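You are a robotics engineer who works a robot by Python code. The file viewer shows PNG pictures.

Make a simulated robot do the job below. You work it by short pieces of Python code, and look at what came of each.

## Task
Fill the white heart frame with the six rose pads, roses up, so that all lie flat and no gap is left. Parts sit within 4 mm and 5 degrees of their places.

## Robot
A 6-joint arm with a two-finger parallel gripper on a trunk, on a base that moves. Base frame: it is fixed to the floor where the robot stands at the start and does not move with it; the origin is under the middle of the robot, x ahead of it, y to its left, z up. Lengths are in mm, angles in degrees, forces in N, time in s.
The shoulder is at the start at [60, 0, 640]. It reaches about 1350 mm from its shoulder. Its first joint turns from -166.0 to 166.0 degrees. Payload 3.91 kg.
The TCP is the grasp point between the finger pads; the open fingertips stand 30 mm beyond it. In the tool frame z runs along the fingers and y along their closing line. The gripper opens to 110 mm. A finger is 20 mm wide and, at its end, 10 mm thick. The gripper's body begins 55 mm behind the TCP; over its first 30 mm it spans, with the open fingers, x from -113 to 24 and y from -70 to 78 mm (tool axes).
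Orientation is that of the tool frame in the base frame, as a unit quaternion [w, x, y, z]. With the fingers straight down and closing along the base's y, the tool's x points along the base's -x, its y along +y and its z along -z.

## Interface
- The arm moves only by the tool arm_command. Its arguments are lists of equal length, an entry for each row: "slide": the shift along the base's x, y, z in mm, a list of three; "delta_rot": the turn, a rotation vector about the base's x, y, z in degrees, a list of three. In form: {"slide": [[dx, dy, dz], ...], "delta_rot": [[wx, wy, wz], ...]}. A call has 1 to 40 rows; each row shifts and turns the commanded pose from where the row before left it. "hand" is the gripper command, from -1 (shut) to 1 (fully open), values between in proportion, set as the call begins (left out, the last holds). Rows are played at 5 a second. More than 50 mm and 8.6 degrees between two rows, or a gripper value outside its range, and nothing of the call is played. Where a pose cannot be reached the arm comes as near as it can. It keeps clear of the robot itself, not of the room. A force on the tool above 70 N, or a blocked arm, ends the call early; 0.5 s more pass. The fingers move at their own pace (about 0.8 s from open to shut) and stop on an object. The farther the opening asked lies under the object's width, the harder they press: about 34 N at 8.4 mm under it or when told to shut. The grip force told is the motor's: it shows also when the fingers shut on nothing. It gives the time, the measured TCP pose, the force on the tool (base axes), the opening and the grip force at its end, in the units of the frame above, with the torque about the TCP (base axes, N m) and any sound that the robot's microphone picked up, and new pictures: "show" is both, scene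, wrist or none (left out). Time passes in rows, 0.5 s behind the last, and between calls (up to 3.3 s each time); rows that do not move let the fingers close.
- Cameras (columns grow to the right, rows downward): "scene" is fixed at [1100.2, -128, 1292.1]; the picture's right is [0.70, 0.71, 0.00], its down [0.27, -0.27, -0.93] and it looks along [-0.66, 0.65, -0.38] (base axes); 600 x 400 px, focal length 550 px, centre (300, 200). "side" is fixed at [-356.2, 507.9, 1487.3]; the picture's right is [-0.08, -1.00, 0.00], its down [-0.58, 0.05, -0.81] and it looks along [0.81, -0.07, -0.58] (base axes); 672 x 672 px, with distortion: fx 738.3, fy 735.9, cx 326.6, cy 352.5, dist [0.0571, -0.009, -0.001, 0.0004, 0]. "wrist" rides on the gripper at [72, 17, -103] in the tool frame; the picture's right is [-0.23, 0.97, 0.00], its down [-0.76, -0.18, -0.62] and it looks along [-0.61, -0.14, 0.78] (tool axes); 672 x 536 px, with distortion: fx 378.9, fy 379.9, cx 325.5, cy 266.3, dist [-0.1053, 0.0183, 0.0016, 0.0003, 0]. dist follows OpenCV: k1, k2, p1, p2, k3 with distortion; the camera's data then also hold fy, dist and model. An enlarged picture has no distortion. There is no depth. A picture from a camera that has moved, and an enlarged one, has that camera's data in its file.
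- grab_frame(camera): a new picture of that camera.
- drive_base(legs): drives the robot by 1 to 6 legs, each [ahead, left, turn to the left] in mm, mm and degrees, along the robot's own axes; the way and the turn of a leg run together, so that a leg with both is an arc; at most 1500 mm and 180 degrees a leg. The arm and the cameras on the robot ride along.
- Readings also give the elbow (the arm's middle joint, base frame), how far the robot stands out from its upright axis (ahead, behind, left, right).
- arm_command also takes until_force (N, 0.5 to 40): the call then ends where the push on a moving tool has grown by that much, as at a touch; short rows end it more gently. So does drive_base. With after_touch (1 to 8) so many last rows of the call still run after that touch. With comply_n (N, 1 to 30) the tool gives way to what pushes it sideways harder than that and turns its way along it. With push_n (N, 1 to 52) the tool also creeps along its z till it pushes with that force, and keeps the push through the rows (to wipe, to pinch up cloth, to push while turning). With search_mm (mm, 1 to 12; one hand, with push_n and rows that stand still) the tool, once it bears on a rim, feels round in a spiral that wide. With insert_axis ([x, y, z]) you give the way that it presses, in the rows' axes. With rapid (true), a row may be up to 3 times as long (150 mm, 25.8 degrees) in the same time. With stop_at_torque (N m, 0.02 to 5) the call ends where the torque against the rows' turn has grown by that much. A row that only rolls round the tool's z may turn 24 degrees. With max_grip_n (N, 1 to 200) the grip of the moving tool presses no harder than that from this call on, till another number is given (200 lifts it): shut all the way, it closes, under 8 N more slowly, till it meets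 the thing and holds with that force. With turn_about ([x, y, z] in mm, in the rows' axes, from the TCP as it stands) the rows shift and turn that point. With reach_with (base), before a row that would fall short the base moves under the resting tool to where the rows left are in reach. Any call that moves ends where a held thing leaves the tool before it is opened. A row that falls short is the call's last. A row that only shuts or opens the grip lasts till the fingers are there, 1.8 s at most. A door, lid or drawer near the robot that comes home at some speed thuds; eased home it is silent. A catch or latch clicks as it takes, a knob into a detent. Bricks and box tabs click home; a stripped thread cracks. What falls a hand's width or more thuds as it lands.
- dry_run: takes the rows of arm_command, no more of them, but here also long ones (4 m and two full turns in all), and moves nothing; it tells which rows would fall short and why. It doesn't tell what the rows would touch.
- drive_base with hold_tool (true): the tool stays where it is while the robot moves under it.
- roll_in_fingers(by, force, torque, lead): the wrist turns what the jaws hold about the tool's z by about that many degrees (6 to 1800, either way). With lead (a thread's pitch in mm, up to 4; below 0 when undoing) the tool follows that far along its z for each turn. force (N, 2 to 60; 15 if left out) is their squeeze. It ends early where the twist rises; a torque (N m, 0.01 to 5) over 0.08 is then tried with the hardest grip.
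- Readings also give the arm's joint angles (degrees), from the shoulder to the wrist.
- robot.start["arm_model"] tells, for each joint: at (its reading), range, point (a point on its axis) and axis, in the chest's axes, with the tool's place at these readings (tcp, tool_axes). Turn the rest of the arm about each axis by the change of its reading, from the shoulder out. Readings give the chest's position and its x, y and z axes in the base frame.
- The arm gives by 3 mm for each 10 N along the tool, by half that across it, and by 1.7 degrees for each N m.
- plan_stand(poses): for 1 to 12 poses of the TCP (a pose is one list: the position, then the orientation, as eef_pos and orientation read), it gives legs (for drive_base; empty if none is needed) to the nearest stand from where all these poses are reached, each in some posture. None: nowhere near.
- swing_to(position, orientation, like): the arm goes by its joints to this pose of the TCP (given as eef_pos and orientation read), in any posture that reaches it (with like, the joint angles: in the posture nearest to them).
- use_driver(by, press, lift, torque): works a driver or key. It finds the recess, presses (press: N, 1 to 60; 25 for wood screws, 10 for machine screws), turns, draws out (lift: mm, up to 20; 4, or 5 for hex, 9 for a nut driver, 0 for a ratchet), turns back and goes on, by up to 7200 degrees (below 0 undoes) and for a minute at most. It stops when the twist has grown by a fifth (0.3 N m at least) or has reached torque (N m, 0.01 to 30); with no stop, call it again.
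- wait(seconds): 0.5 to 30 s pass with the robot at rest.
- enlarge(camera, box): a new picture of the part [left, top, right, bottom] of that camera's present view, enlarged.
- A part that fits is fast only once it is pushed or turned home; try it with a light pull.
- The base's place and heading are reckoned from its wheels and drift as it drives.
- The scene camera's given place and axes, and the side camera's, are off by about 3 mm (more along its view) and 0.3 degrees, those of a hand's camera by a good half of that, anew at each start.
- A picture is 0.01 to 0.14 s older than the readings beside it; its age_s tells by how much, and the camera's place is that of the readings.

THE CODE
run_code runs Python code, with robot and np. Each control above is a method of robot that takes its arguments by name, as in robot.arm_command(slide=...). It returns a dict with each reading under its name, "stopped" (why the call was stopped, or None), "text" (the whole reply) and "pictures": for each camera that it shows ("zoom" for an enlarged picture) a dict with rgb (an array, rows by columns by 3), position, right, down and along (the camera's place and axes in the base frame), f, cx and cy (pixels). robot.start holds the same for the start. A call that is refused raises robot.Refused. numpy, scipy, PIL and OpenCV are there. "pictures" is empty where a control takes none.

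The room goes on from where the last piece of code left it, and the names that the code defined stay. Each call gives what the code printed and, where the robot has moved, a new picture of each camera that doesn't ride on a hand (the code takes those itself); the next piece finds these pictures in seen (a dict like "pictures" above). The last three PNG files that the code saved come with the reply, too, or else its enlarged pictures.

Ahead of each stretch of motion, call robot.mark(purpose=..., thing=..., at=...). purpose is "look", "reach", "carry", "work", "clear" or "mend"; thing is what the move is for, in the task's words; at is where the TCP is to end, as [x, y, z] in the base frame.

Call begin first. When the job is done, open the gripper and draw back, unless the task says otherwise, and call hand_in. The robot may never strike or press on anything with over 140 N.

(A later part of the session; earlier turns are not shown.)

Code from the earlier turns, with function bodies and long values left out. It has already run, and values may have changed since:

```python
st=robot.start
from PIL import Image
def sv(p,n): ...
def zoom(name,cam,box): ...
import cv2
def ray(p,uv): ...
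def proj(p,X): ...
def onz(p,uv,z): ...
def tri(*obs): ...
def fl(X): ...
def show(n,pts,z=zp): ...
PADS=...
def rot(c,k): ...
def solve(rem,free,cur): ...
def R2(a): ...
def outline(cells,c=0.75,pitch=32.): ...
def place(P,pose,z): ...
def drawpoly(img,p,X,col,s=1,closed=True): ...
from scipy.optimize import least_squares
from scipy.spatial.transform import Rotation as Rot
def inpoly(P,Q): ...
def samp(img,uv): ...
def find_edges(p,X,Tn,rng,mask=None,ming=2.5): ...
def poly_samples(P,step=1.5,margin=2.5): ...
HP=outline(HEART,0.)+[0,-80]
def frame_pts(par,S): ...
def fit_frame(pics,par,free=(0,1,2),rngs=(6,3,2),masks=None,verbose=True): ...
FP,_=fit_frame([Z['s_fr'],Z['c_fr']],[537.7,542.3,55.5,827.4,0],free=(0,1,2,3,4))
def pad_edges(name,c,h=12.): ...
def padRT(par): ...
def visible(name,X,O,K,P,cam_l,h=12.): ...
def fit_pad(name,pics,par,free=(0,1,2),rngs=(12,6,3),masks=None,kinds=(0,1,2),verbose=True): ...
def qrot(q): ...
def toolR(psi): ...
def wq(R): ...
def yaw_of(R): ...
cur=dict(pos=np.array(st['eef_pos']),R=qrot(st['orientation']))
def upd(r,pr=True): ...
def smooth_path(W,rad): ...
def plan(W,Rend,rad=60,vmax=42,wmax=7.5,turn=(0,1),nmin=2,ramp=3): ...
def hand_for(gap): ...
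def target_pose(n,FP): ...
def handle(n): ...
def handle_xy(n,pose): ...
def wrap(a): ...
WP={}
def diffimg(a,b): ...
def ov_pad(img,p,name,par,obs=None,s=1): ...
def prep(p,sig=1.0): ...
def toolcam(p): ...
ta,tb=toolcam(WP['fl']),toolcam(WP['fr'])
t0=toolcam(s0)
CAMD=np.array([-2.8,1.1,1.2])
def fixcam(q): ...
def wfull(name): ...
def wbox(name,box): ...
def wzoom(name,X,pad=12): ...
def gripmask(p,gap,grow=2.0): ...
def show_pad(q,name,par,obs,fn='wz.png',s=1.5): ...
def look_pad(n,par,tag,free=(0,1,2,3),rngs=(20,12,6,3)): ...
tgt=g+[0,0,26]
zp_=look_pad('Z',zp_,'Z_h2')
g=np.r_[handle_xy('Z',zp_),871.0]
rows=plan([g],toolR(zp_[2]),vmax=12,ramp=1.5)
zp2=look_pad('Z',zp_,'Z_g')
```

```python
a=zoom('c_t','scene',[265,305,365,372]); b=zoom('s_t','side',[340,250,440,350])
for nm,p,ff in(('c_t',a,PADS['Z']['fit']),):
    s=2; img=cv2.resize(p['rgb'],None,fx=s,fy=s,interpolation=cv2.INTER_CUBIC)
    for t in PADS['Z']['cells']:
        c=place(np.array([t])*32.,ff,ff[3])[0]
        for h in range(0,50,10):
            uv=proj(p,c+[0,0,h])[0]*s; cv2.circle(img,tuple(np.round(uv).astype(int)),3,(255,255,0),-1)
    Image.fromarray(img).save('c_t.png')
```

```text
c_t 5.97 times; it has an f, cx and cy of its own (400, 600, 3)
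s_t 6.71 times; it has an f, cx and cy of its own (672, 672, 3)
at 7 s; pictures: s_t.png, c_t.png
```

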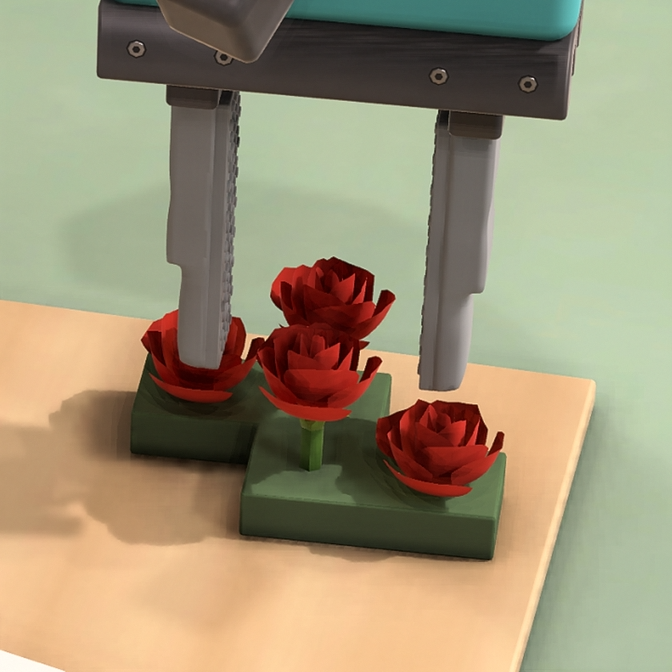

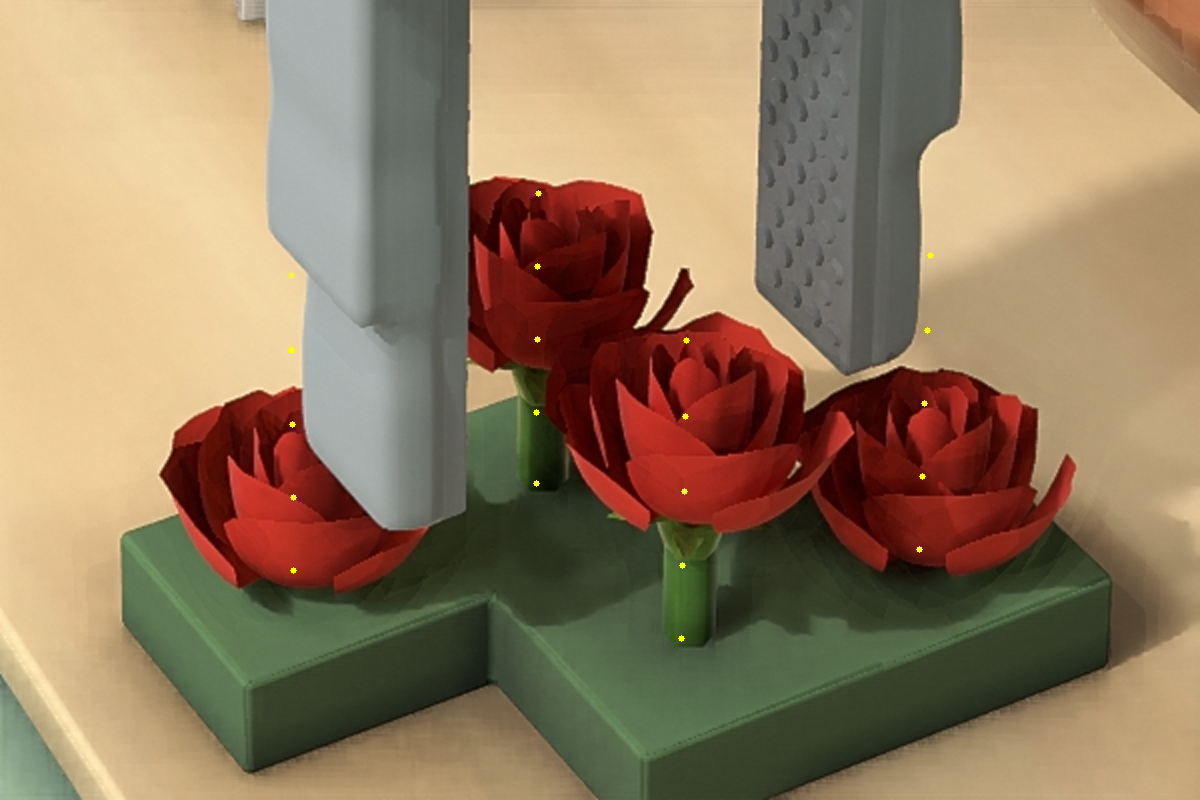

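```python
upd(robot.arm_command(slide=[[0.3,0,1.5],[0,0,0],[0,0,0],[0,0,0]],delta_rot=[[0,0,0]]*4,hand=-1,max_grip_n=18))
def inhand(par):
    R,t=padRT(par); Ri=cur['R'].inv(); return Ri.apply(t-cur['pos']),Ri*Rot.from_matrix(R)
zp3=look_pad('Z',zp2,'Z_g2'); print(handle_xy('Z',zp3), cur['R'].inv().apply(np.r_[handle_xy('Z',zp3),zp3[3]]-cur['pos']))
a=zoom('c_t','scene',[265,305,365,372])
```

```text
t 8.6 pos [683.7, 318.2, 873.5] yaw -15.29 lean [-0.13, -0.1] F [-0.4, -0.3, 1.6] tq [0.0, 0.01, 0.03] gap 22.8 grip 15.1 stopped None
    ['mean force: [0.1, -0.02, 0.2]', 'joint angles: [-26.3, 10.2, 0.0, 98.3, 0.4, 70.8, 41.4]', "joints allow a turn about the tool's z of: [130.0, -210.0]"]
Z [659.58, 292.32, -15.21, 818.05, 0.0, 0.0, 0.7, 12.0] n 168 medres 0.35
[683.42 319.  ] [ 0.39  0.82 55.45]
c_t 5.97 times; it has an f, cx and cy of its own (400, 600, 3)
at 9 s; pictures: scene, side, wz.png, c_t.png
```

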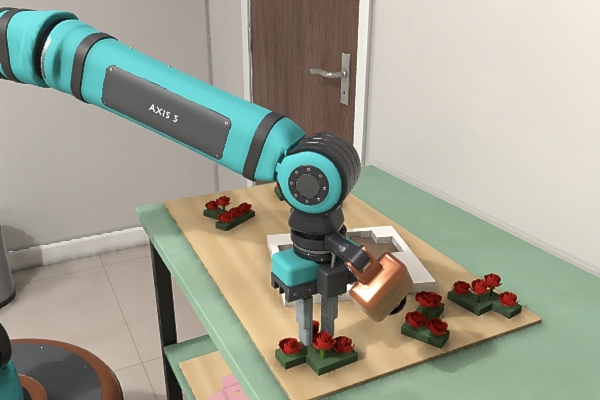

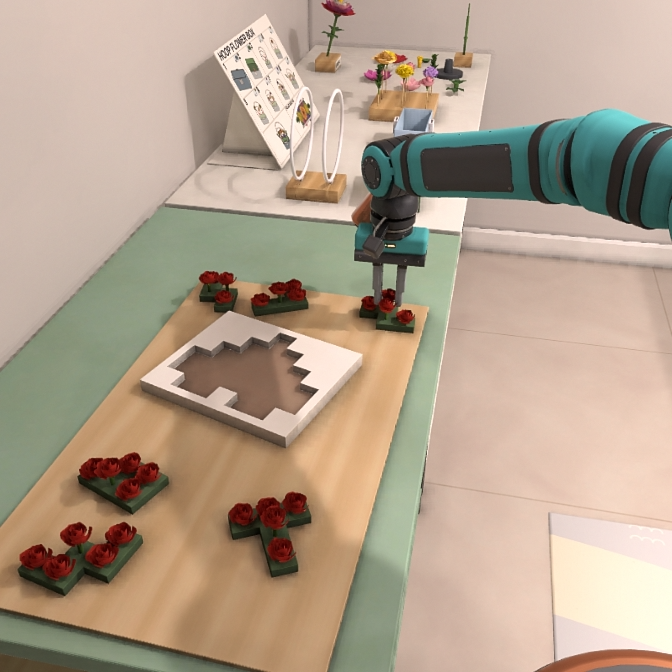

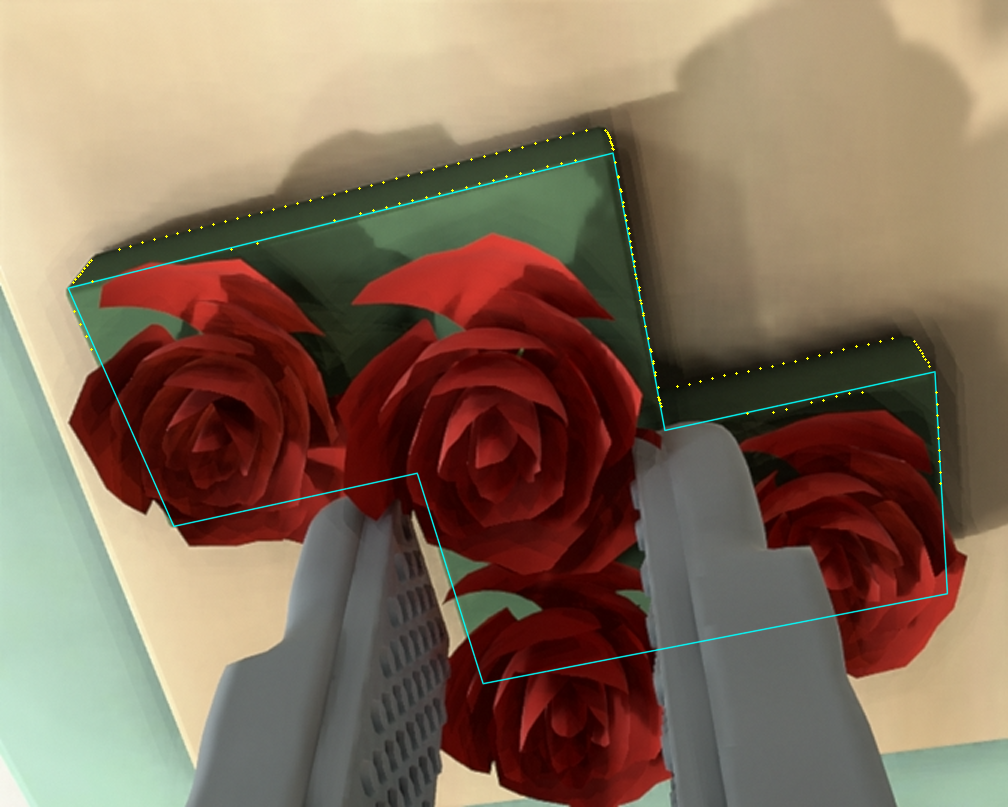

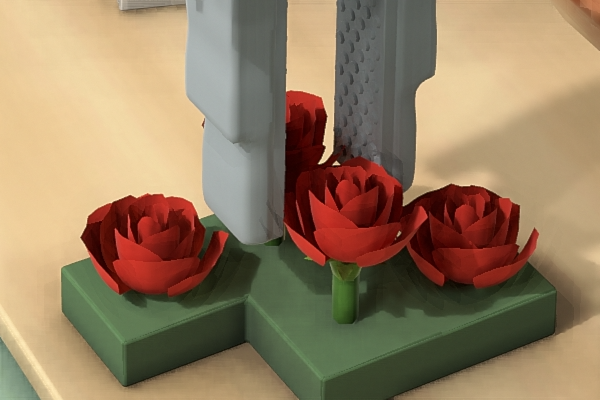

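```python
def pad_from_hand(ih):
    t=cur['pos']+cur['R'].apply(ih[0]); R=cur['R']*ih[1]; M=R.as_matrix(); a=np.degrees(np.arctan2(M[1,0]-M[0,1],M[0,0]+M[1,1]))
    rv=(R*Rot.from_euler('z',-a,degrees=True)).as_rotvec(degrees=True)
    return np.array([t[0],t[1],a,t[2],rv[0],rv[1],.7,12])
def tool_for(ih,pose,ztop):
    R=Rot.from_euler('z',pose[2],degrees=True)*ih[1].inv(); return np.array([pose[0],pose[1],ztop])-R.apply(ih[0]),R
zp3,_=fit_pad('Z',[WP['Z_g2']],np.r_[zp3[:3],819.2,zp3[4:]],free=(0,1,2),rngs=(5,3),masks=[WP['Z_g2']['mask']])
IH=inhand(zp3)
FW=FP.copy(); FW[:2]+=[4,-1.2]; FW[3]=828
tp=target_pose('Z',FW); end,Rend=tool_for(IH,tp,828); hov=end+[0,0,24]
robot.mark(purpose='carry',thing='Z-shaped rose pad',at=end.tolist())
top=950
rows=plan([np.r_[cur['pos'][:2],top],np.r_[hov[:2],top],hov],Rend,rad=[(50,70),(70,35)],turn=(.1,.9),vmax=36)
print(len(rows['slide']),hov,yaw_of(Rend))
rows['slide'].append([0,0,0]); rows['delta_rot'].append([0,0,0])
upd(robot.arm_command(**rows))
pz=look_pad('Z',pad_from_hand(IH),'Z_c1'); print(pad_from_hand(IH)); sv(WP['full'],'w.png')
```

```text
Z [659.34, 292.39, -15.08, 819.2, 0.0, 0.0, 0.7, 12.0] n 168 medres 0.53
15 [583.11 572.1  906.3 ] 55.126097652971524
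t 12.0 pos [581.7, 574.8, 905.9] yaw 55.03 lean [-0.1, -0.05] F [-0.3, -0.4, -0.2] tq [-0.01, 0.0, -0.01] gap 22.2 grip 15.8 stopped None
    ['joint angles: [-47.4, 16.4, 0.0, 86.1, 0.2, 76.5, -7.9]', "joints allow a turn about the tool's z of: [180.0, -160.0]"]
Z [597.05, 541.79, 55.05, 851.87, 0.1, 0.15, 0.7, 12.0] n 144 medres 0.50
[597.65 543.27  55.23 851.5    0.1    0.15   0.7   12.  ]
at 12 s; pictures: scene, side, wz.png, w.png
```

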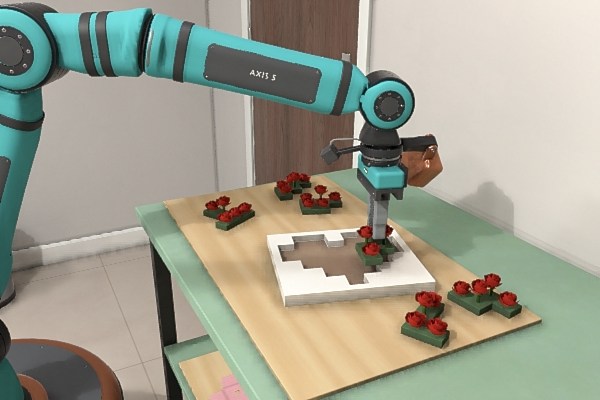

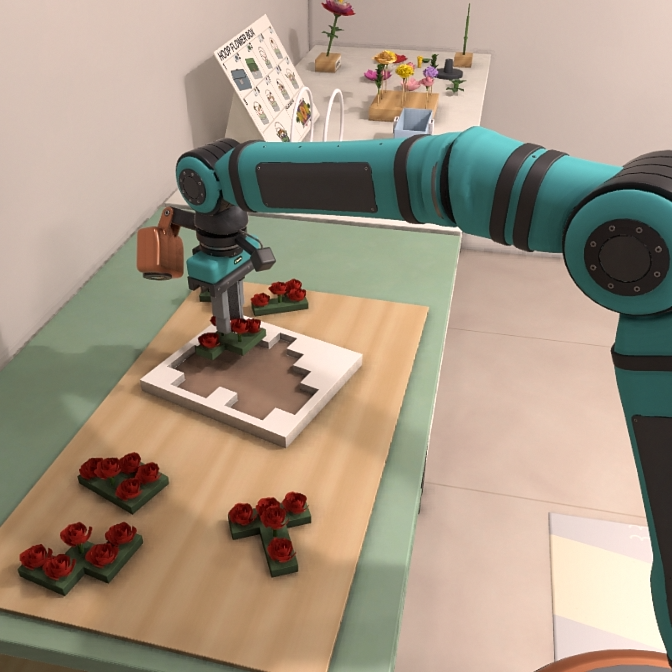

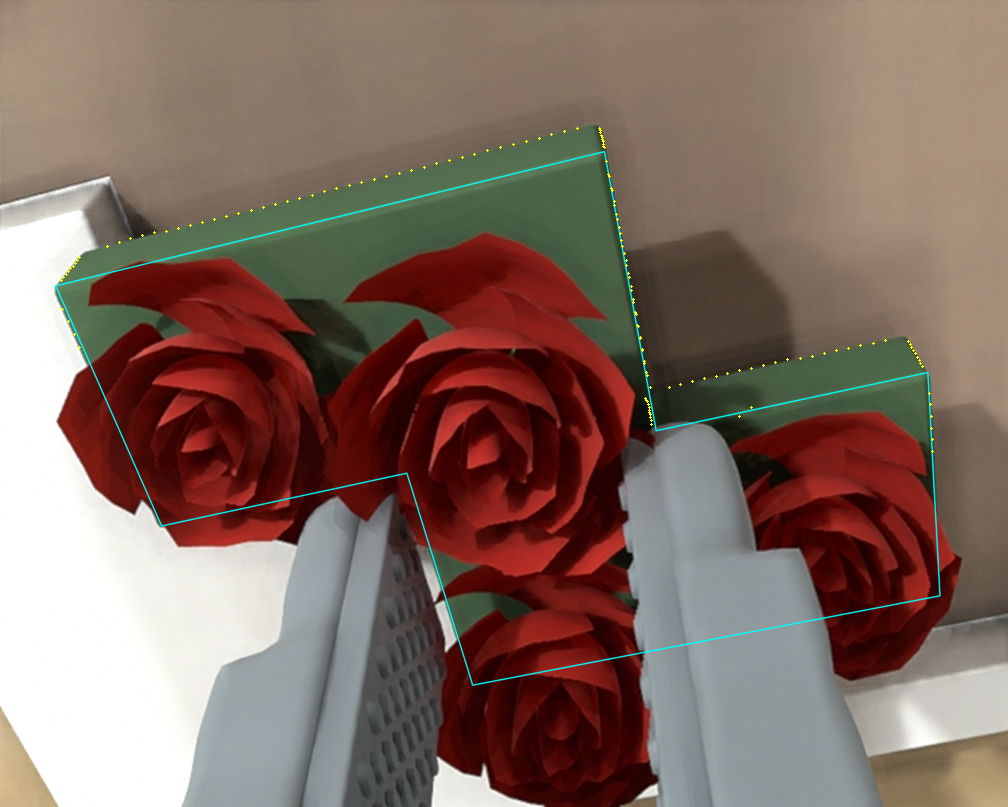

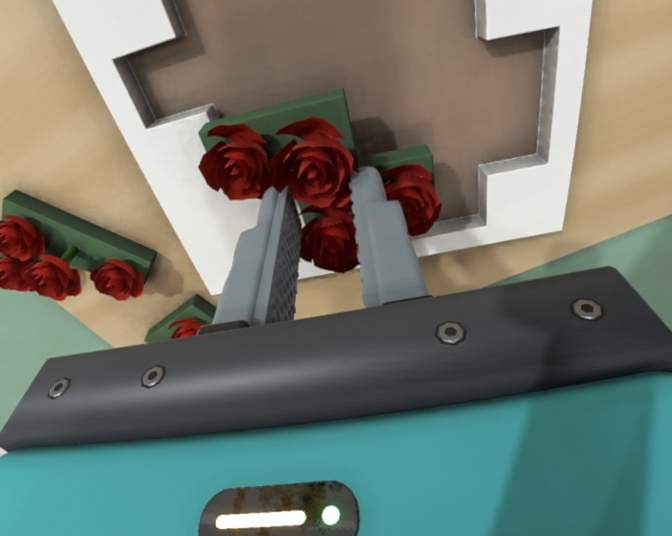

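```python
OUT=np.array([[-125.2,-109.7],[125.2,-109.7],[125.2,109.7],[-125.2,109.7]])
SH=poly_samples(HP,1.5,3); SO=poly_samples(OUT,3,4)
def white_edges(p,X,Tn,Nn,rng,mask):
    """edge of the white top; Nn points from the white to the other side"""
    if '_g' not in p: p['_g']=cv2.GaussianBlur(p['rgb'][...,2].astype(np.float32),(0,0),.8)
    img=p['_g']; uv=proj(p,X); t=proj(p,X+0.3*Tn)-uv; t/=np.linalg.norm(t,axis=1)[:,None]; n=np.c_[-t[:,1],t[:,0]]
    n*=np.sign(((proj(p,X+0.3*Nn)-uv)*n).sum(1))[:,None]
    s=np.arange(-rng-1,rng+1.01,.5); G=uv[:,None,:]+s[None,:,None]*n[:,None,:]
    pr=sum(samp(img,G+k*t[:,None,:]) for k in(-2,-1,0,1,2))/5
    g=pr[:,:-2]-pr[:,2:]; ss=s[1:-1]
    k=np.argmax(g*(1-.3*(ss/rng)**2),1); ok=(k>0)&(k<len(ss)-1); k=np.clip(k,1,len(ss)-2); I=np.arange(len(X))
    a,b,c=g[I,k-1],g[I,k],g[I,k+1]; den=a-2*b+c; off=np.clip(np.where(den<-1e-6,.5*(a-c)/np.minimum(den,-1e-6),0),-1,1)
    m=uv+(ss[k]+.5*off)[:,None]*n; H,W=img.shape
    ok&=(b>4)&(m[:,0]>4)&(m[:,0]<W-5)&(m[:,1]>4)&(m[:,1]<H-5)&((X-p['position'])@p['along']>30)
    ok&=(samp(mask,m[:,None,:])[:,0]==0)&(samp(mask,uv[:,None,:])[:,0]==0)
    return m,n,ok
def fpts(q):
    R,t=padRT(q[:6]); a=SH[0]+q[6]*SH[2]; b=SO[0]+SO[2]*np.abs(SO[2])@np.diag([q[7],q[8]])
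    P=np.r_[a,b]; return np.c_[P,np.zeros(len(P))]@R.T+t
FT=np.c_[np.r_[SH[1],SO[1]],np.zeros(len(SH[0])+len(SO[0]))]; FN=np.c_[np.r_[-SH[2],SO[2]],np.zeros(len(FT))]
def fit_fr(pics,par,free=(0,1,2,3),rngs=(14,7,3),verbose=True):
    par=np.array(par,float); free=list(free)
    for rng in rngs:
        R,t=padRT(par); obs=[(p,)+white_edges(p,fpts(par),FT@R.T,FN@R.T,rng,p['fmask']) for p in pics]
        def res(v):
            q=par.copy(); q[free]=v; X=fpts(q)
            return np.concatenate([((proj(p,X)-m)*n).sum(1)[ok] for p,m,n,ok in obs])
        r=least_squares(res,par[free],loss='cauchy',f_scale=.6); par[free]=r.x
    if verbose: print('frame',np.round(par,2).tolist(),'n',len(r.fun),'medres %.2f'%np.median(np.abs(r.fun)))
    return par,obs
def padmask(p,name,par,m):
    R,t=padRT(par)
    for c in PADS[name]['cells']:
        X=np.array([[32*c[0]+a,32*c[1]+b,z] for a in(-17,17) for b in(-17,17) for z in(-13,1)])@R.T+t
        cv2.fillConvexPoly(m,cv2.convexHull(np.round(np.clip(proj(p,X),-5000,5000)).astype(np.int32)),1)
def frame_views(tag,held=None,boxes=([0,0,260,210],[210,0,470,210],[412,0,672,210],[412,110,672,320],[60,130,320,340])):
    pics=[]
    for i,b in enumerate(boxes):
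        q=wbox('%s_f%d'%(tag,i),list(b)); prep(q); m=gripmask(q,cur['r']['finger_gap'])|q['_red']
        if held: padmask(q,held[0],held[1],m)
        q['fmask']=m; pics.append(q)
    return pics
def show_fr(pics,par,obs,fn='wf.png'):
    ims=[]
    for p,o in zip(pics,obs):
        img=p['rgb'].copy(); R,t=padRT(par)
        for m in o[1][o[3]]: cv2.circle(img,tuple(np.round(m).astype(int)),1,(255,0,255),-1)
        ims.append(img)
    while len(ims)%3: ims.append(np.zeros_like(ims[0]))
    Image.fromarray(np.vstack([np.hstack(ims[i:i+3]) for i in range(0,len(ims),3)])).save(fn)
pics=frame_views('Z_c1',('Z',pz))
F0=np.array([FW[0],FW[1],FW[2],828,0,0,.4,0,0])
F1,obs=fit_fr(pics,F0,rngs=(25,14,7,3))
F2,obs=fit_fr(pics,F1,free=(0,1,2,3,6,7,8),rngs=(4,3))
F3,obs=fit_fr(pics,F2,free=(0,1,2,3,4,5,6,7,8),rngs=(4,3))
show_fr(pics,F3,obs)
```

```text
frame [538.99, 540.21, 55.56, 828.02, 0.0, 0.0, 0.4, 0.0, 0.0] n 406 medres 0.25
frame [539.05, 540.27, 55.57, 827.79, 0.0, 0.0, 0.51, 0.56, 0.12] n 407 medres 0.15
frame [539.08, 540.25, 55.57, 827.8, -0.02, 0.08, 0.52, 0.61, 0.15] n 407 medres 0.14
at 12 s; pictures: none, as the robot has not moved
```

```python
for k,p in WP.items():
    if k.endswith('_full') or k in('Z_c1_f4',):
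        pos,R=p['tool']; raw=p.get('pos_raw',p['position'])
        print(k,R.inv().apply(raw-pos),np.round(R.inv().apply([p['right'],p['along']]),4).tolist())
def fixed_zoom(cam,X,pad=8):
    p=st['pictures'][cam]; uv=proj(p,X); l,t=uv.min(0)-pad; r_,b=uv.max(0)+pad
    return robot.enlarge(camera=cam,box=[int(l),int(t),int(r_),int(b)])['pictures']['zoom']
def pad3d(n,par):
    R,t=padRT(par); P=outline(PADS[n]['cells']); return np.r_[np.c_[P,np.full(len(P),10)],np.c_[P,np.full(len(P),-12)]]@R.T+t
fa,fb=fixed_zoom('side',pad3d('Z',pz)),fixed_zoom('scene',pad3d('Z',pz))
i0=pz.copy(); i0[:2]+=FP[:2]-F2[:2]
pf,obs=fit_pad('Z',[fa,fb],i0,free=(0,1,2,3),rngs=(12,6,3))
pf,obs=fit_pad('Z',[fa,fb],pf,free=(0,1,2,3,4,5),rngs=(4,3))
show_pad(fa,'Z',pf,obs[0],'fa.png',1); show_pad(fb,'Z',pf,obs[1],'fb.png',1.5)
print('fixed: target-pad',target_pose('Z',FP)-pf[:3],'wrist:',target_pose('Z',F2)-pz[:3])
fit_pad('Z',[WP['Z_c1']],pz,free=(0,1,2,3,4,5),rngs=(4,3),masks=[WP['Z_c1']['mask']]);
```

```text
Z_h_full [  73.4    15.77 -103.85] [[-0.2277, 0.9737, -0.0003], [-0.6075, -0.1418, 0.7815]]
Z_h2_full [  72.88   15.64 -102.05] [[-0.227, 0.9739, 0.0001], [-0.6076, -0.1416, 0.7815]]
Z_g_full [  72.66   15.49 -103.2 ] [[-0.2272, 0.9739, 0.0008], [-0.608, -0.1424, 0.7811]]
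Z_g2_full [  73.26   16.08 -101.51] [[-0.2266, 0.974, 0.0004], [-0.607, -0.1416, 0.7821]]
Z_c1_full [  75.16   15.86 -103.25] [[-0.2246, 0.9744, 0.0005], [-0.6072, -0.1404, 0.782]]
Z_c1_f4 [  75.16   15.86 -103.25] [[-0.2246, 0.9744, 0.0005], [-0.6072, -0.1404, 0.782]]
Z [595.95, 543.86, 55.12, 852.56, 0.1, 0.15, 0.7, 12.0] n 347 medres 0.44
Z [595.91, 544.01, 55.39, 852.45, 0.05, 0.8, 0.7, 12.0] n 348 medres 0.47
fixed: target-pad [-0.66 -2.3  -0.06] wrist: [-0.32 -2.27  0.51]
Z [596.98, 541.75, 55.05, 851.73, 0.64, -0.61, 0.7, 12.0] n 145 medres 0.49
at 12 s; pictures: fa.png, fb.png
```

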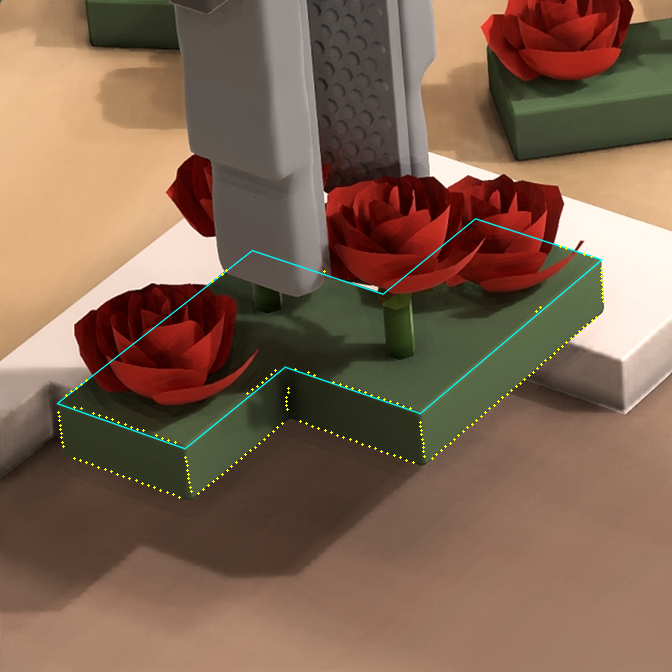

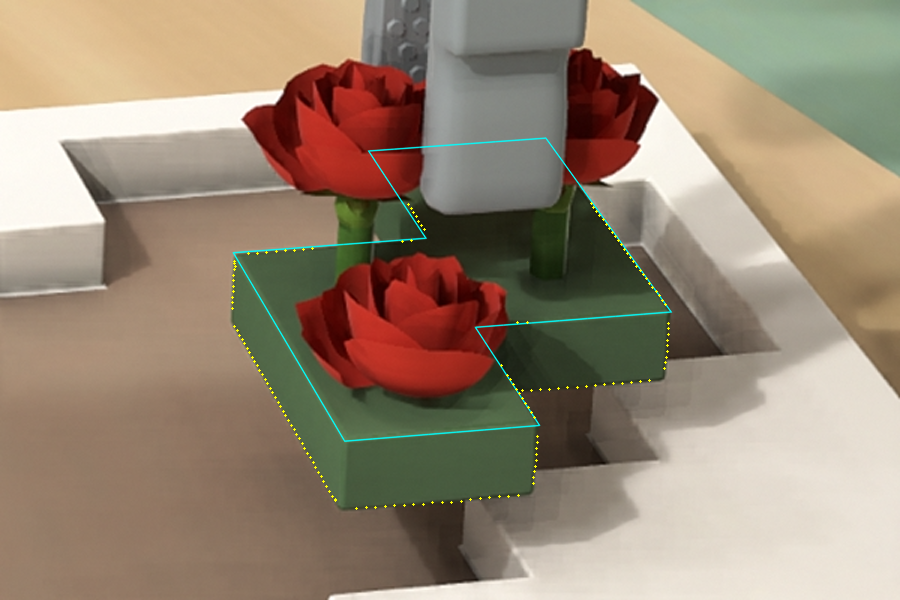

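```python
def step(d,dyaw=0,n=3,tilt=(0,0),about=None,**kw):
    w=np.sin(np.pi*(np.arange(n)+.5)/n); w/=w.sum()
    rows=dict(slide=np.round(w[:,None]*np.array(d,float),3).tolist(),delta_rot=np.round(w[:,None]*np.array([tilt[0],tilt[1],dyaw],float),4).tolist())
    upd(robot.arm_command(**rows,**kw))
def measure(n,IH,tag,Fi,fixed=True):
    pw=look_pad(n,pad_from_hand(IH),tag)
    pics=frame_views(tag,(n,pw)); F,obs=fit_fr(pics,Fi,rngs=(16,8,4,3)); show_fr(pics,F,obs)
    tp=target_pose(n,F); out={'pw':pw,'F':F}
    dw=np.r_[handle_xy(n,tp)-handle_xy(n,pw),wrap(tp[2]-pw[2])]; out['dw']=dw; out['hw']=pw[3]-12-F[3]
    print('wrist: move handle by',dw,'pad bottom over rim %.1f'%out['hw'])
    if fixed:
        fa,fb=fixed_zoom('side',pad3d(n,pw)),fixed_zoom('scene',pad3d(n,pw))
        i0=pw.copy(); i0[:2]+=FP[:2]-F[:2]; i0[3]+=FP[3]-F[3]
        ms=[]
        for p in(fa,fb):
            p['tool']=(cur['pos']+np.r_[FP[:2]-F[:2],0],cur['R']); ms.append(gripmask(p,cur['r']['finger_gap'],1.5))
        pf,obs=fit_pad(n,[fa,fb],i0,free=(0,1,2,3),rngs=(8,5,3),masks=ms)
        pt,obs=fit_pad(n,[fa,fb],pf,free=(0,1,2,3,4,5),rngs=(5,3),masks=ms)
        show_pad(fa,n,pt,obs[0],'fa.png',1); show_pad(fb,n,pt,obs[1],'fb.png',1.5)
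        tp=target_pose(n,FP); df=np.r_[handle_xy(n,tp)-handle_xy(n,pf),wrap(tp[2]-pf[2])]; out['df']=df; out['hf']=pf[3]-12-FP[3]; out['pt']=pt
        print('fixed: move handle by',df,'pad bottom over rim %.1f'%out['hf'],'tilt',pt[4:6])
    return out
FI=F2.copy()
step([-0.4,-2.3,-10],0.35,n=3)
M=measure('Z',IH,'Z_c2',FI)
```

```text
t 12.9 pos [581.8, 571.2, 896.4] yaw 55.54 lean [-0.05, -0.15] F [-0.3, -0.6, -1.1] tq [0.0, 0.01, 0.01] gap 22.2 grip 15.6 stopped None
    ['joint angles: [-47.2, 16.4, 0.0, 87.3, 0.2, 75.4, -8.5]', "joints allow a turn about the tool's z of: [180.0, -160.0]"]
Z [598.02, 540.09, 55.5, 842.3, -0.0, 0.1, 0.7, 12.0] n 139 medres 0.52
frame [540.0, 541.66, 55.54, 828.33, 0.0, 0.0, 0.51, 0.56, 0.12] n 419 medres 0.18
wrist: move handle by [-0.36  0.78  0.04] pad bottom over rim 2.0
Z [596.04, 540.68, 55.53, 842.14, -0.0, 0.1, 0.7, 12.0] n 331 medres 0.55
Z [596.01, 540.84, 55.84, 841.98, 0.05, 0.73, 0.7, 12.0] n 335 medres 0.59
fixed: move handle by [-0.68  1.08 -0.2 ] pad bottom over rim 2.5 tilt [0.05 0.73]
at 13 s; pictures: scene, side, wz.png, fa.png, fb.png
```

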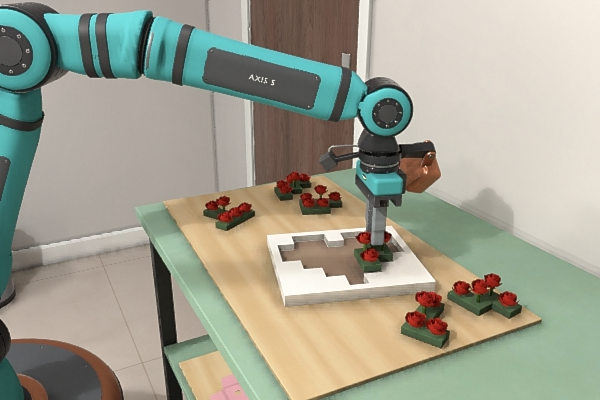

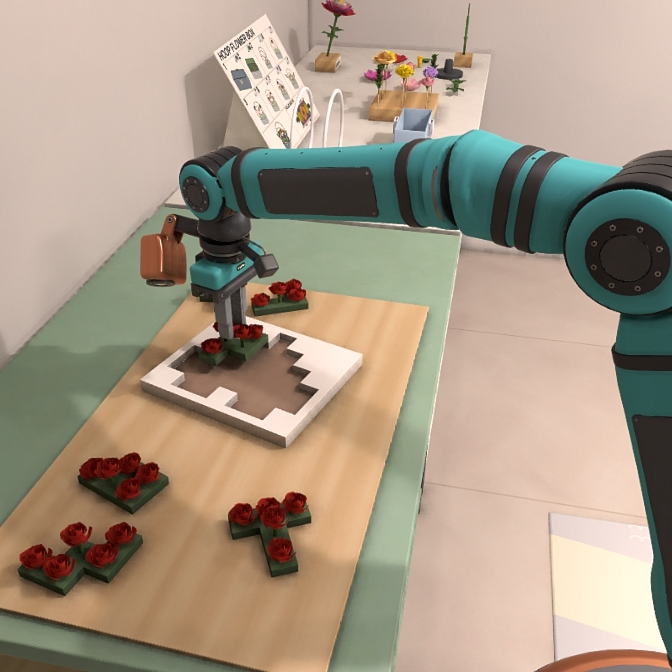

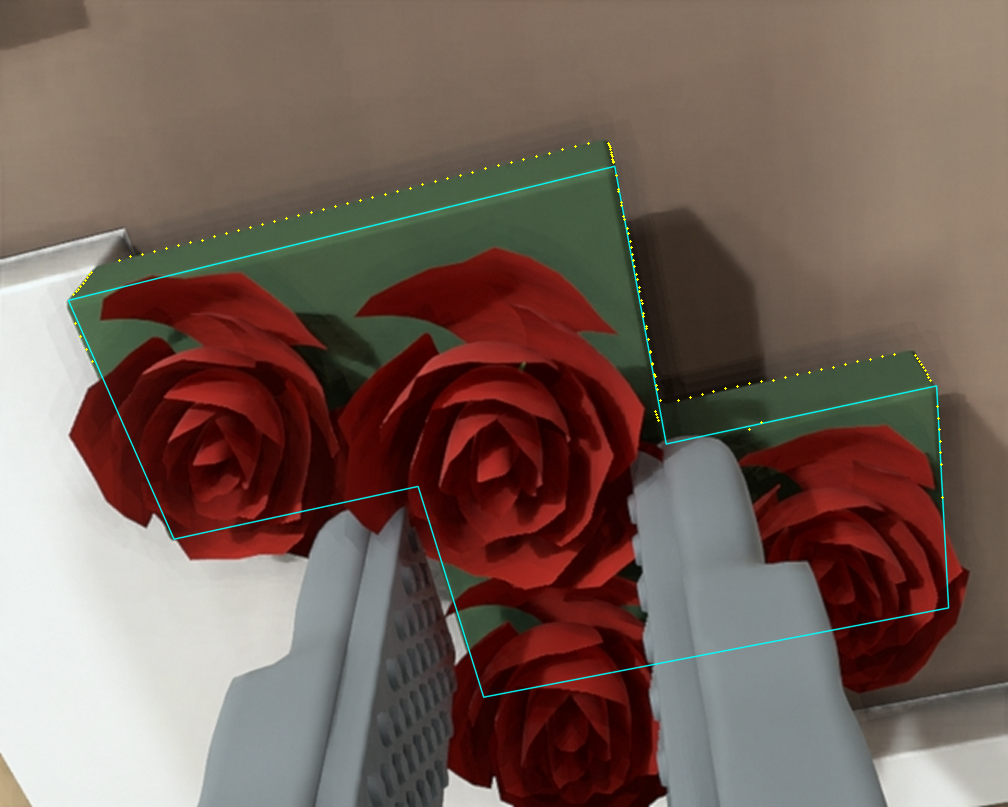

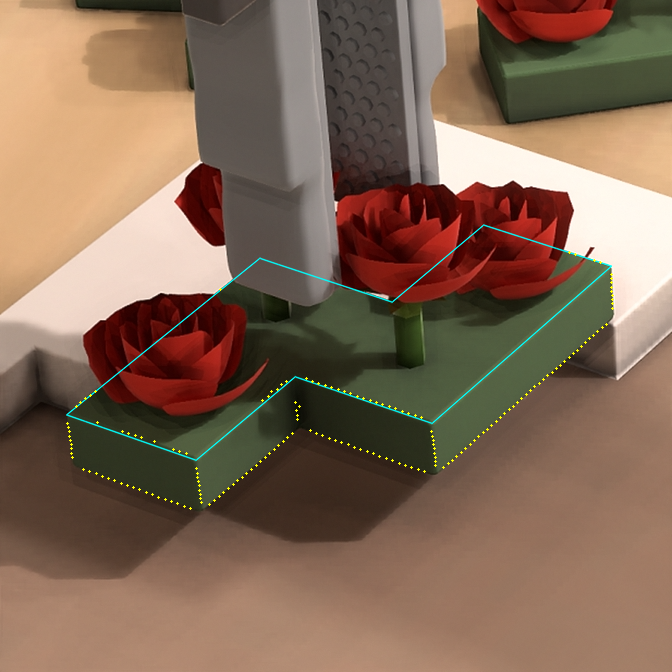

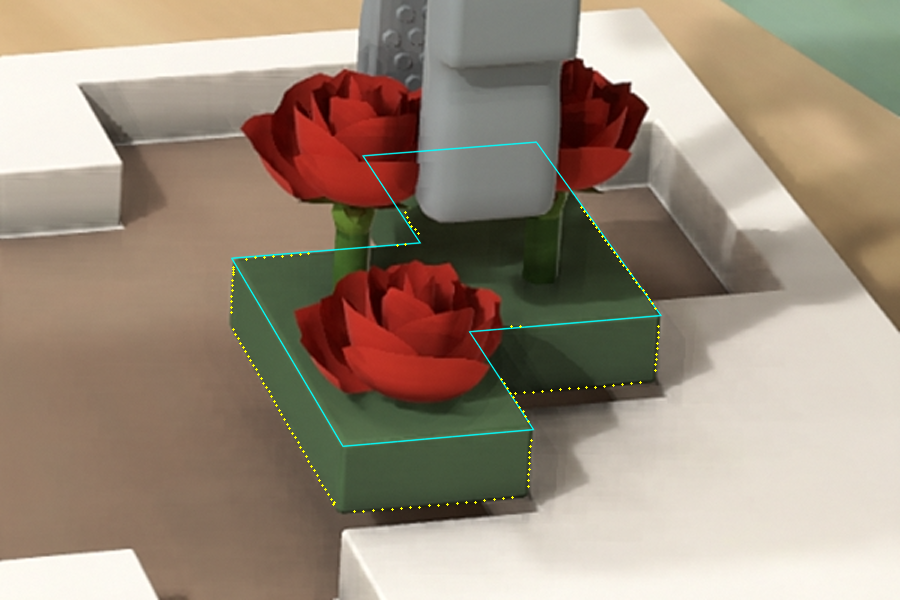

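```python
def insert(d,dyaw,h,extra=2.5,force=5):
    tot=h+12.4+extra
    sl=[[d[0]*.8,d[1]*.8,-.3],[d[0]*.2,d[1]*.2,-1.7]]; rest=tot-2; k=int(np.ceil(rest/4.))
    sl+=[[0,0,-rest/k]]*k; dr=[[0,0,dyaw]]+[[0,0,0]]*(len(sl)-1)
    z0=cur['pos'][2]
    upd(robot.arm_command(slide=np.round(sl,3).tolist(),delta_rot=np.round(dr,3).tolist(),until_force=force))
    print('went down %.1f of the %.1f to the floor'%(z0-cur['pos'][2],h+12.4))
insert([-0.45,0.85],0,2.2)
M=measure('Z',IH,'Z_c3',M['F'],fixed=False)
```

```text
t 14.4 pos [583.5, 572.1, 880.7] yaw 55.54 lean [0.05, -0.1] F [-0.8, 1.7, 2.8] tq [0.02, -0.03, 0.02] gap 22.2 grip 14.7 stopped None
    ['joint angles: [-47.3, 16.7, 0.0, 88.4, 0.2, 73.9, -8.5]', "joints allow a turn about the tool's z of: [180.0, -160.0]"]
went down 15.7 of the 14.6 to the floor
Z [597.9, 540.77, 55.5, 828.43, 0.05, -0.0, 0.7, 12.0] n 146 medres 0.39
frame [540.16, 541.05, 55.56, 828.81, 0.0, 0.0, 0.51, 0.56, 0.12] n 406 medres 0.17
wrist: move handle by [-0.09 -0.5   0.06] pad bottom over rim -12.4
at 14 s; pictures: scene, side, wz.png
```

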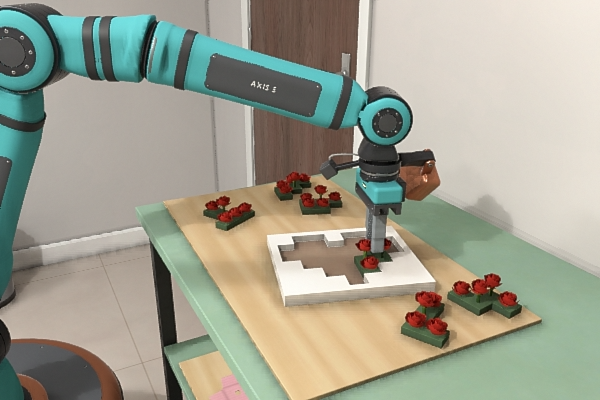

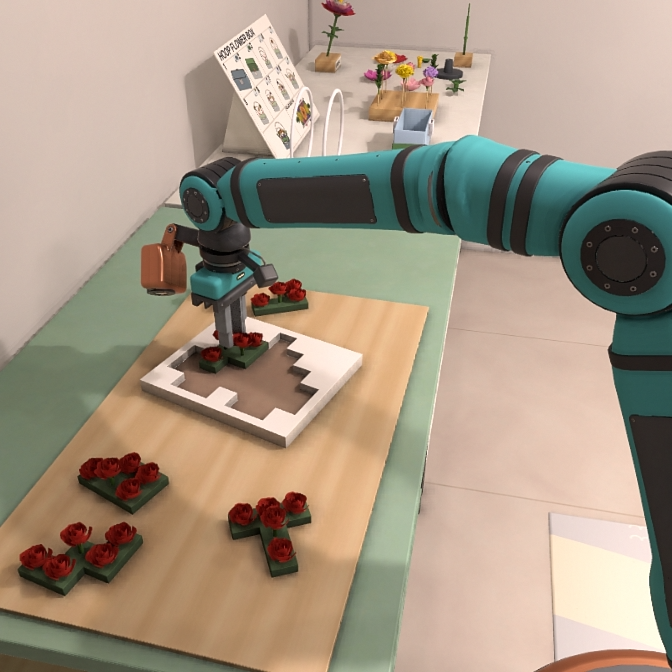

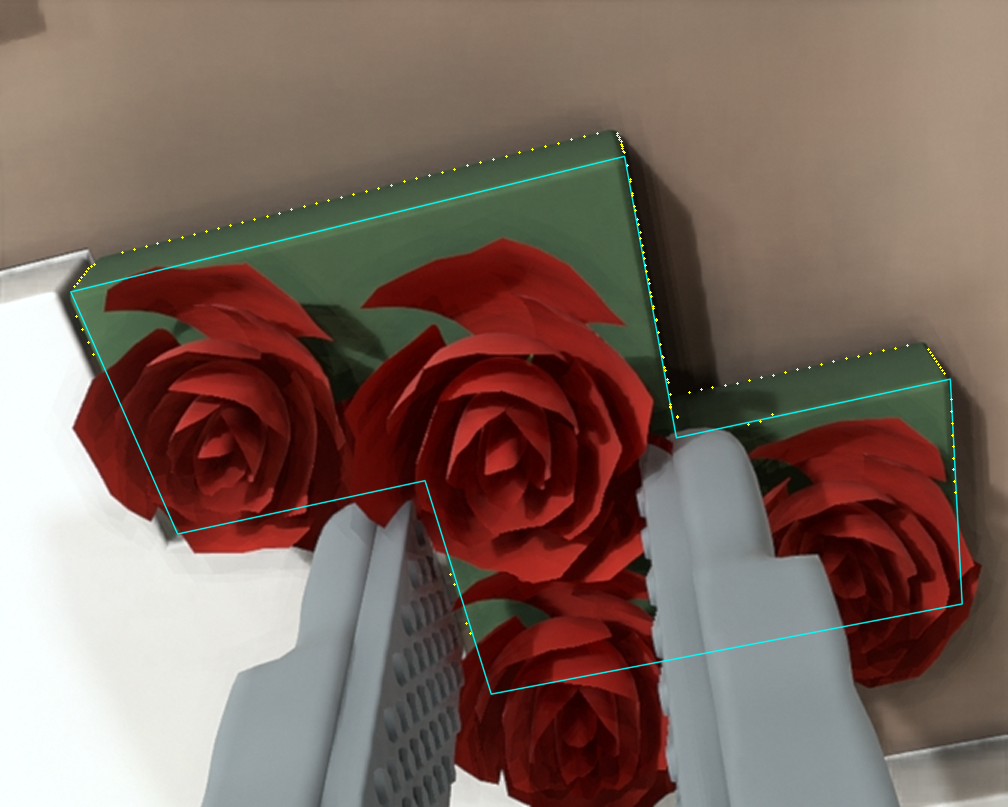

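```python
OFF=np.array([4.,-1.2])
def refit_fixed(n):
    par=PADS[n]['fit'].copy(); par[6:]=[.7,12]
    fa,fb=fixed_zoom('side',pad3d(n,par)),fixed_zoom('scene',pad3d(n,par))
    par,obs=fit_pad(n,[fa,fb],par,free=(0,1,2,3),rngs=(10,6,3)); show_pad(fa,n,par,obs[0],'fa.png',1); show_pad(fb,n,par,obs[1],'fb.png',1)
    PADS[n]['fit']=par; return par
PSI={'P':-61.,'S':55.5,'W':100.5,'L':10.5,'T':145.5}
NAME={k:k+'-shaped rose pad' for k in PADS}
def release_and_reach(prev,n,gap=46):
    f=PADS[n]['fit']; psi=PSI[n]-wrap(target_pose(n,FI)[2]-f[2]); g=np.r_[handle_xy(n,f)+OFF,874.5]
    p0=cur['pos'].copy(); top=945
    robot.mark(purpose='clear',thing=NAME[prev],at=[p0[0],p0[1],p0[2]+22])
    upd(robot.arm_command(slide=[[0,0,0],[0,0,.5],[0,0,6],[0,0,15]],delta_rot=[[0,0,0]]*4,hand=hand_for(gap-4)))
    robot.mark(purpose='reach',thing=NAME[n],at=g.tolist())
    rows=plan([np.r_[cur['pos'][:2],top],np.r_[g[:2],top],np.r_[g[:2],902]],toolR(psi),rad=[(38,70),(80,32)],turn=(.04,.92),vmax=40)
    print(len(rows['slide']),g,psi)
    upd(robot.arm_command(**rows,hand=hand_for(gap)))
    par=f.copy(); par[:2]+=OFF; par[3]=820; return par
refit_fixed('P')
pp=release_and_reach('Z','P')
pp=look_pad('P',pp,'P_h',rngs=(25,15,8,4,3)); print(handle_xy('P',pp), cur['R'].inv().apply(np.r_[handle_xy('P',pp),pp[3]]-cur['pos'])); sv(WP['full'],'w.png')
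```

```text
P [295.82, 691.51, -38.84, 819.97, 0.0, 0.0, 0.7, 12.0] n 304 medres 0.42
t 16.0 pos [583.3, 571.2, 899.6] yaw 55.54 lean [0.01, -0.26] F [0.1, -0.2, 0.0] tq [0.01, 0.03, -0.01] gap 42.2 grip 0.1 stopped None
    ['joint angles: [-47.3, 16.4, 0.0, 86.8, 0.2, 75.9, -8.4]', "joints allow a turn about the tool's z of: [180.0, -160.0]"]
12 [319.89 715.23 874.5 ] 24.59546613445275
t 18.9 pos [317.9, 717.7, 904.0] yaw 24.60 lean [0.04, 0.36] F [0.0, -0.4, 0.7] tq [0.01, 0.0, -0.02] gap 46.2 grip 0.1 stopped None
    ['joint angles: [-70.4, 14.9, 0.0, 88.4, 0.0, 75.4, 45.8]', "joints allow a turn about the tool's z of: [120.0, -210.0]"]
P [298.24, 691.12, -38.52, 818.87, 0.0, 0.0, 0.7, 12.0] n 162 medres 0.39
[318.17 716.16] [ 0.67 -1.98 85.12]
at 19 s; pictures: scene, side, fb.png, wz.png, w.png
```

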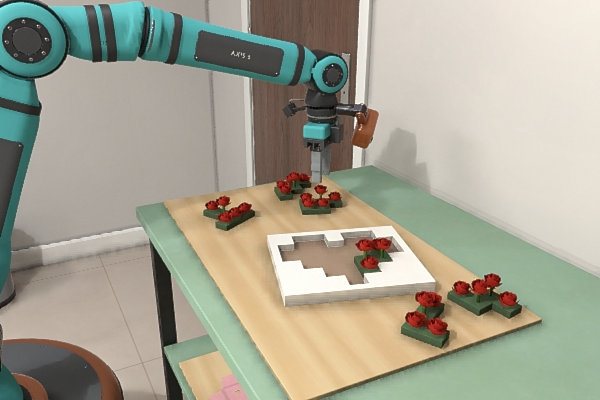

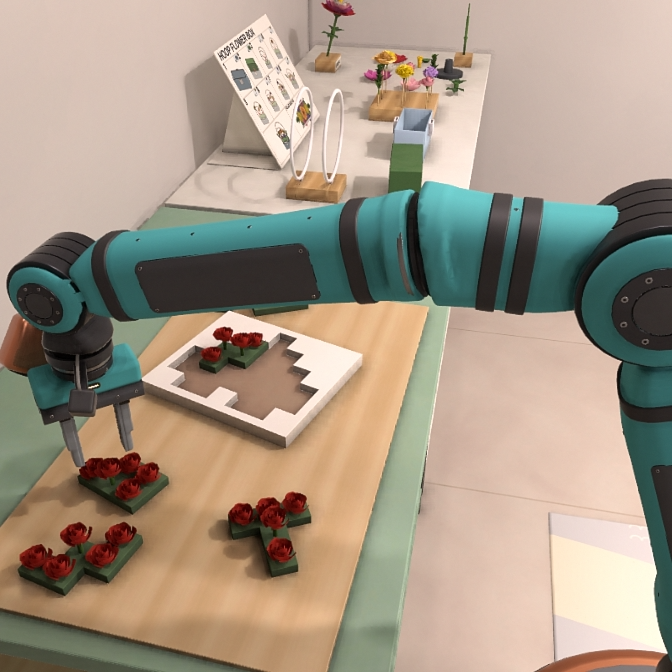

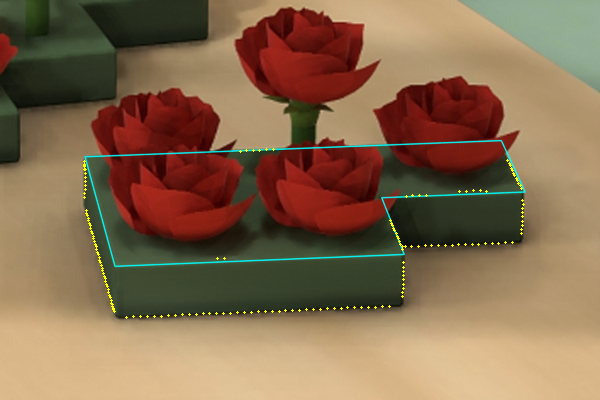

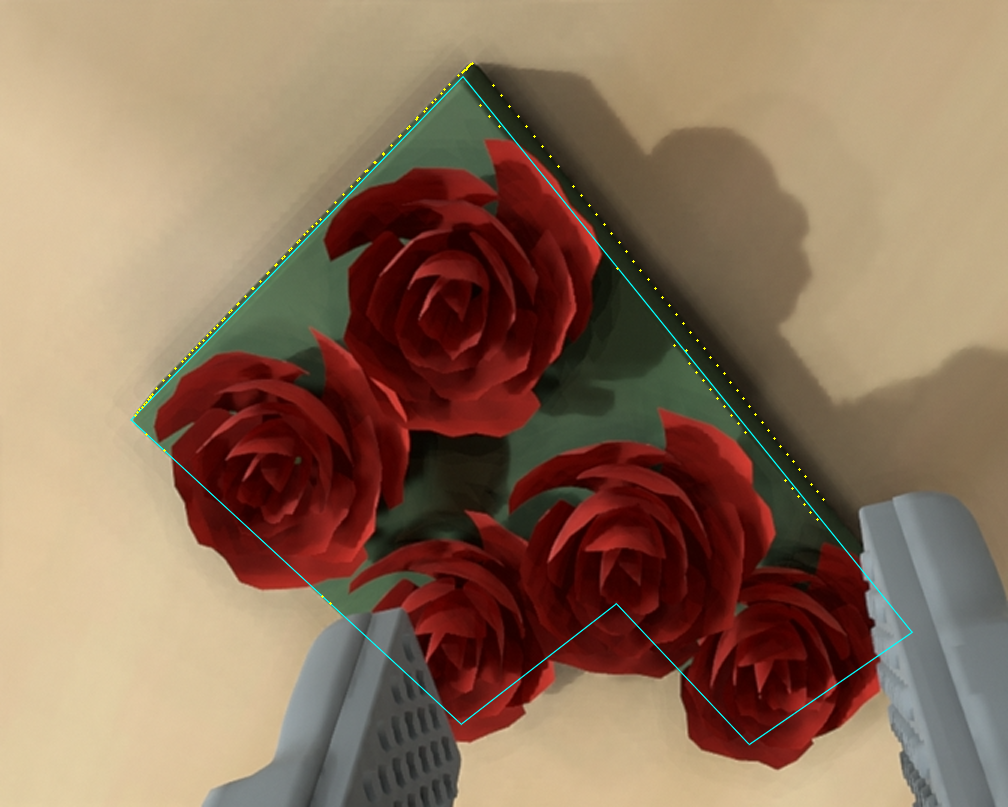

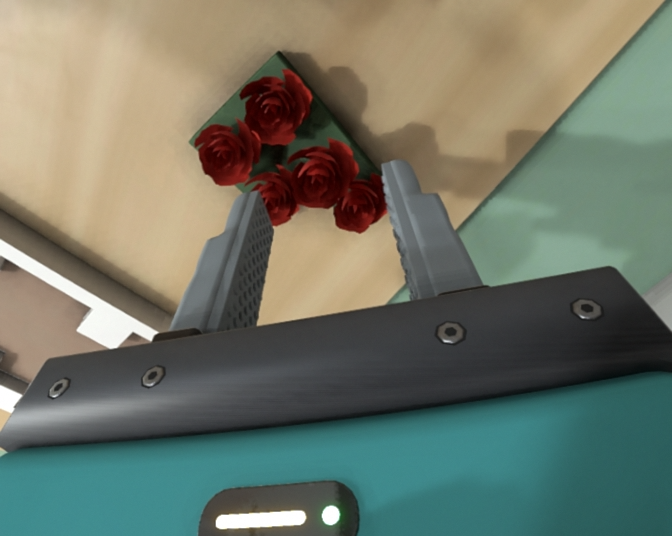

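```python
S_=[(p['tool'][1].inv().apply(p.get('pos_raw',p['position'])-p['tool'][0]),p['tool'][1].inv().apply([p['right'],p['down'],p['along']])) for k,p in WP.items() if k.endswith('_full')]
MP=np.mean([s[0] for s in S_],0); print(MP,np.std([s[0] for s in S_],0))
MR=Rot.from_matrix(np.array([s[1].T for s in S_])).mean().as_matrix().T; print(np.round(MR,4).tolist())
MOUNT=MP+CAMD
def remount(q):
    pos,R=q['tool']; q['position']=pos+R.apply(MOUNT); q['right'],q['down'],q['along']=R.apply(MR); return q
def fixcam(q):
    q['tool']=(cur['pos'].copy(),cur['R']); q['pos_raw']=np.array(q['position']); q['ax_raw']=np.array([q['right'],q['down'],q['along']]); return remount(q)
for k in('Z_g2','Z_c1','Z_c2','Z_c3'):
    q=remount(WP[k]); pos,R=q['tool']; t=pos+R.apply(IH[0]); 
    par,_=fit_pad('Z',[q],[t[0],t[1],yaw_of(R)+.2,t[2],0,0,.7,12],free=(0,1,2,3),rngs=(12,6,3),masks=[q['mask']],verbose=False)
    print(k,R.inv().apply(np.r_[handle_xy('Z',par),par[3]]-pos),round(par[2]-yaw_of(R),2))
q=remount(WP['P_h']); pp,_=fit_pad('P',[q],pp,free=(0,1,2,3),rngs=(12,6,3),masks=[q['mask']]); print(handle_xy('P',pp), cur['R'].inv().apply(np.r_[handle_xy('P',pp),pp[3]]-cur['pos']))
print('tool by camera reading',q['pos_raw']-cur['R'].apply(MP))
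```

```text
[  73.67   16.17 -102.95] [0.78 0.63 0.82]
[[-0.2265, 0.974, -0.0001], [-0.7614, -0.1771, -0.6236], [-0.6074, -0.1412, 0.7818]]
Z_g2 [ 0.71  0.98 53.96] 0.08
Z_c1 [ 0.68  0.72 53.94] -0.1
Z_c2 [ 0.66  0.83 54.14] -0.06
Z_c3 [ 0.78  0.92 53.43] -0.1
P [299.14, 690.82, -38.49, 819.32, 0.0, 0.0, 0.7, 12.0] n 162 medres 0.40
[319.05 715.87] [-0.01 -2.61 84.67]
tool by camera reading [317.39 718.01 903.7 ]
at 19 s; pictures: none, as the robot has not moved
```

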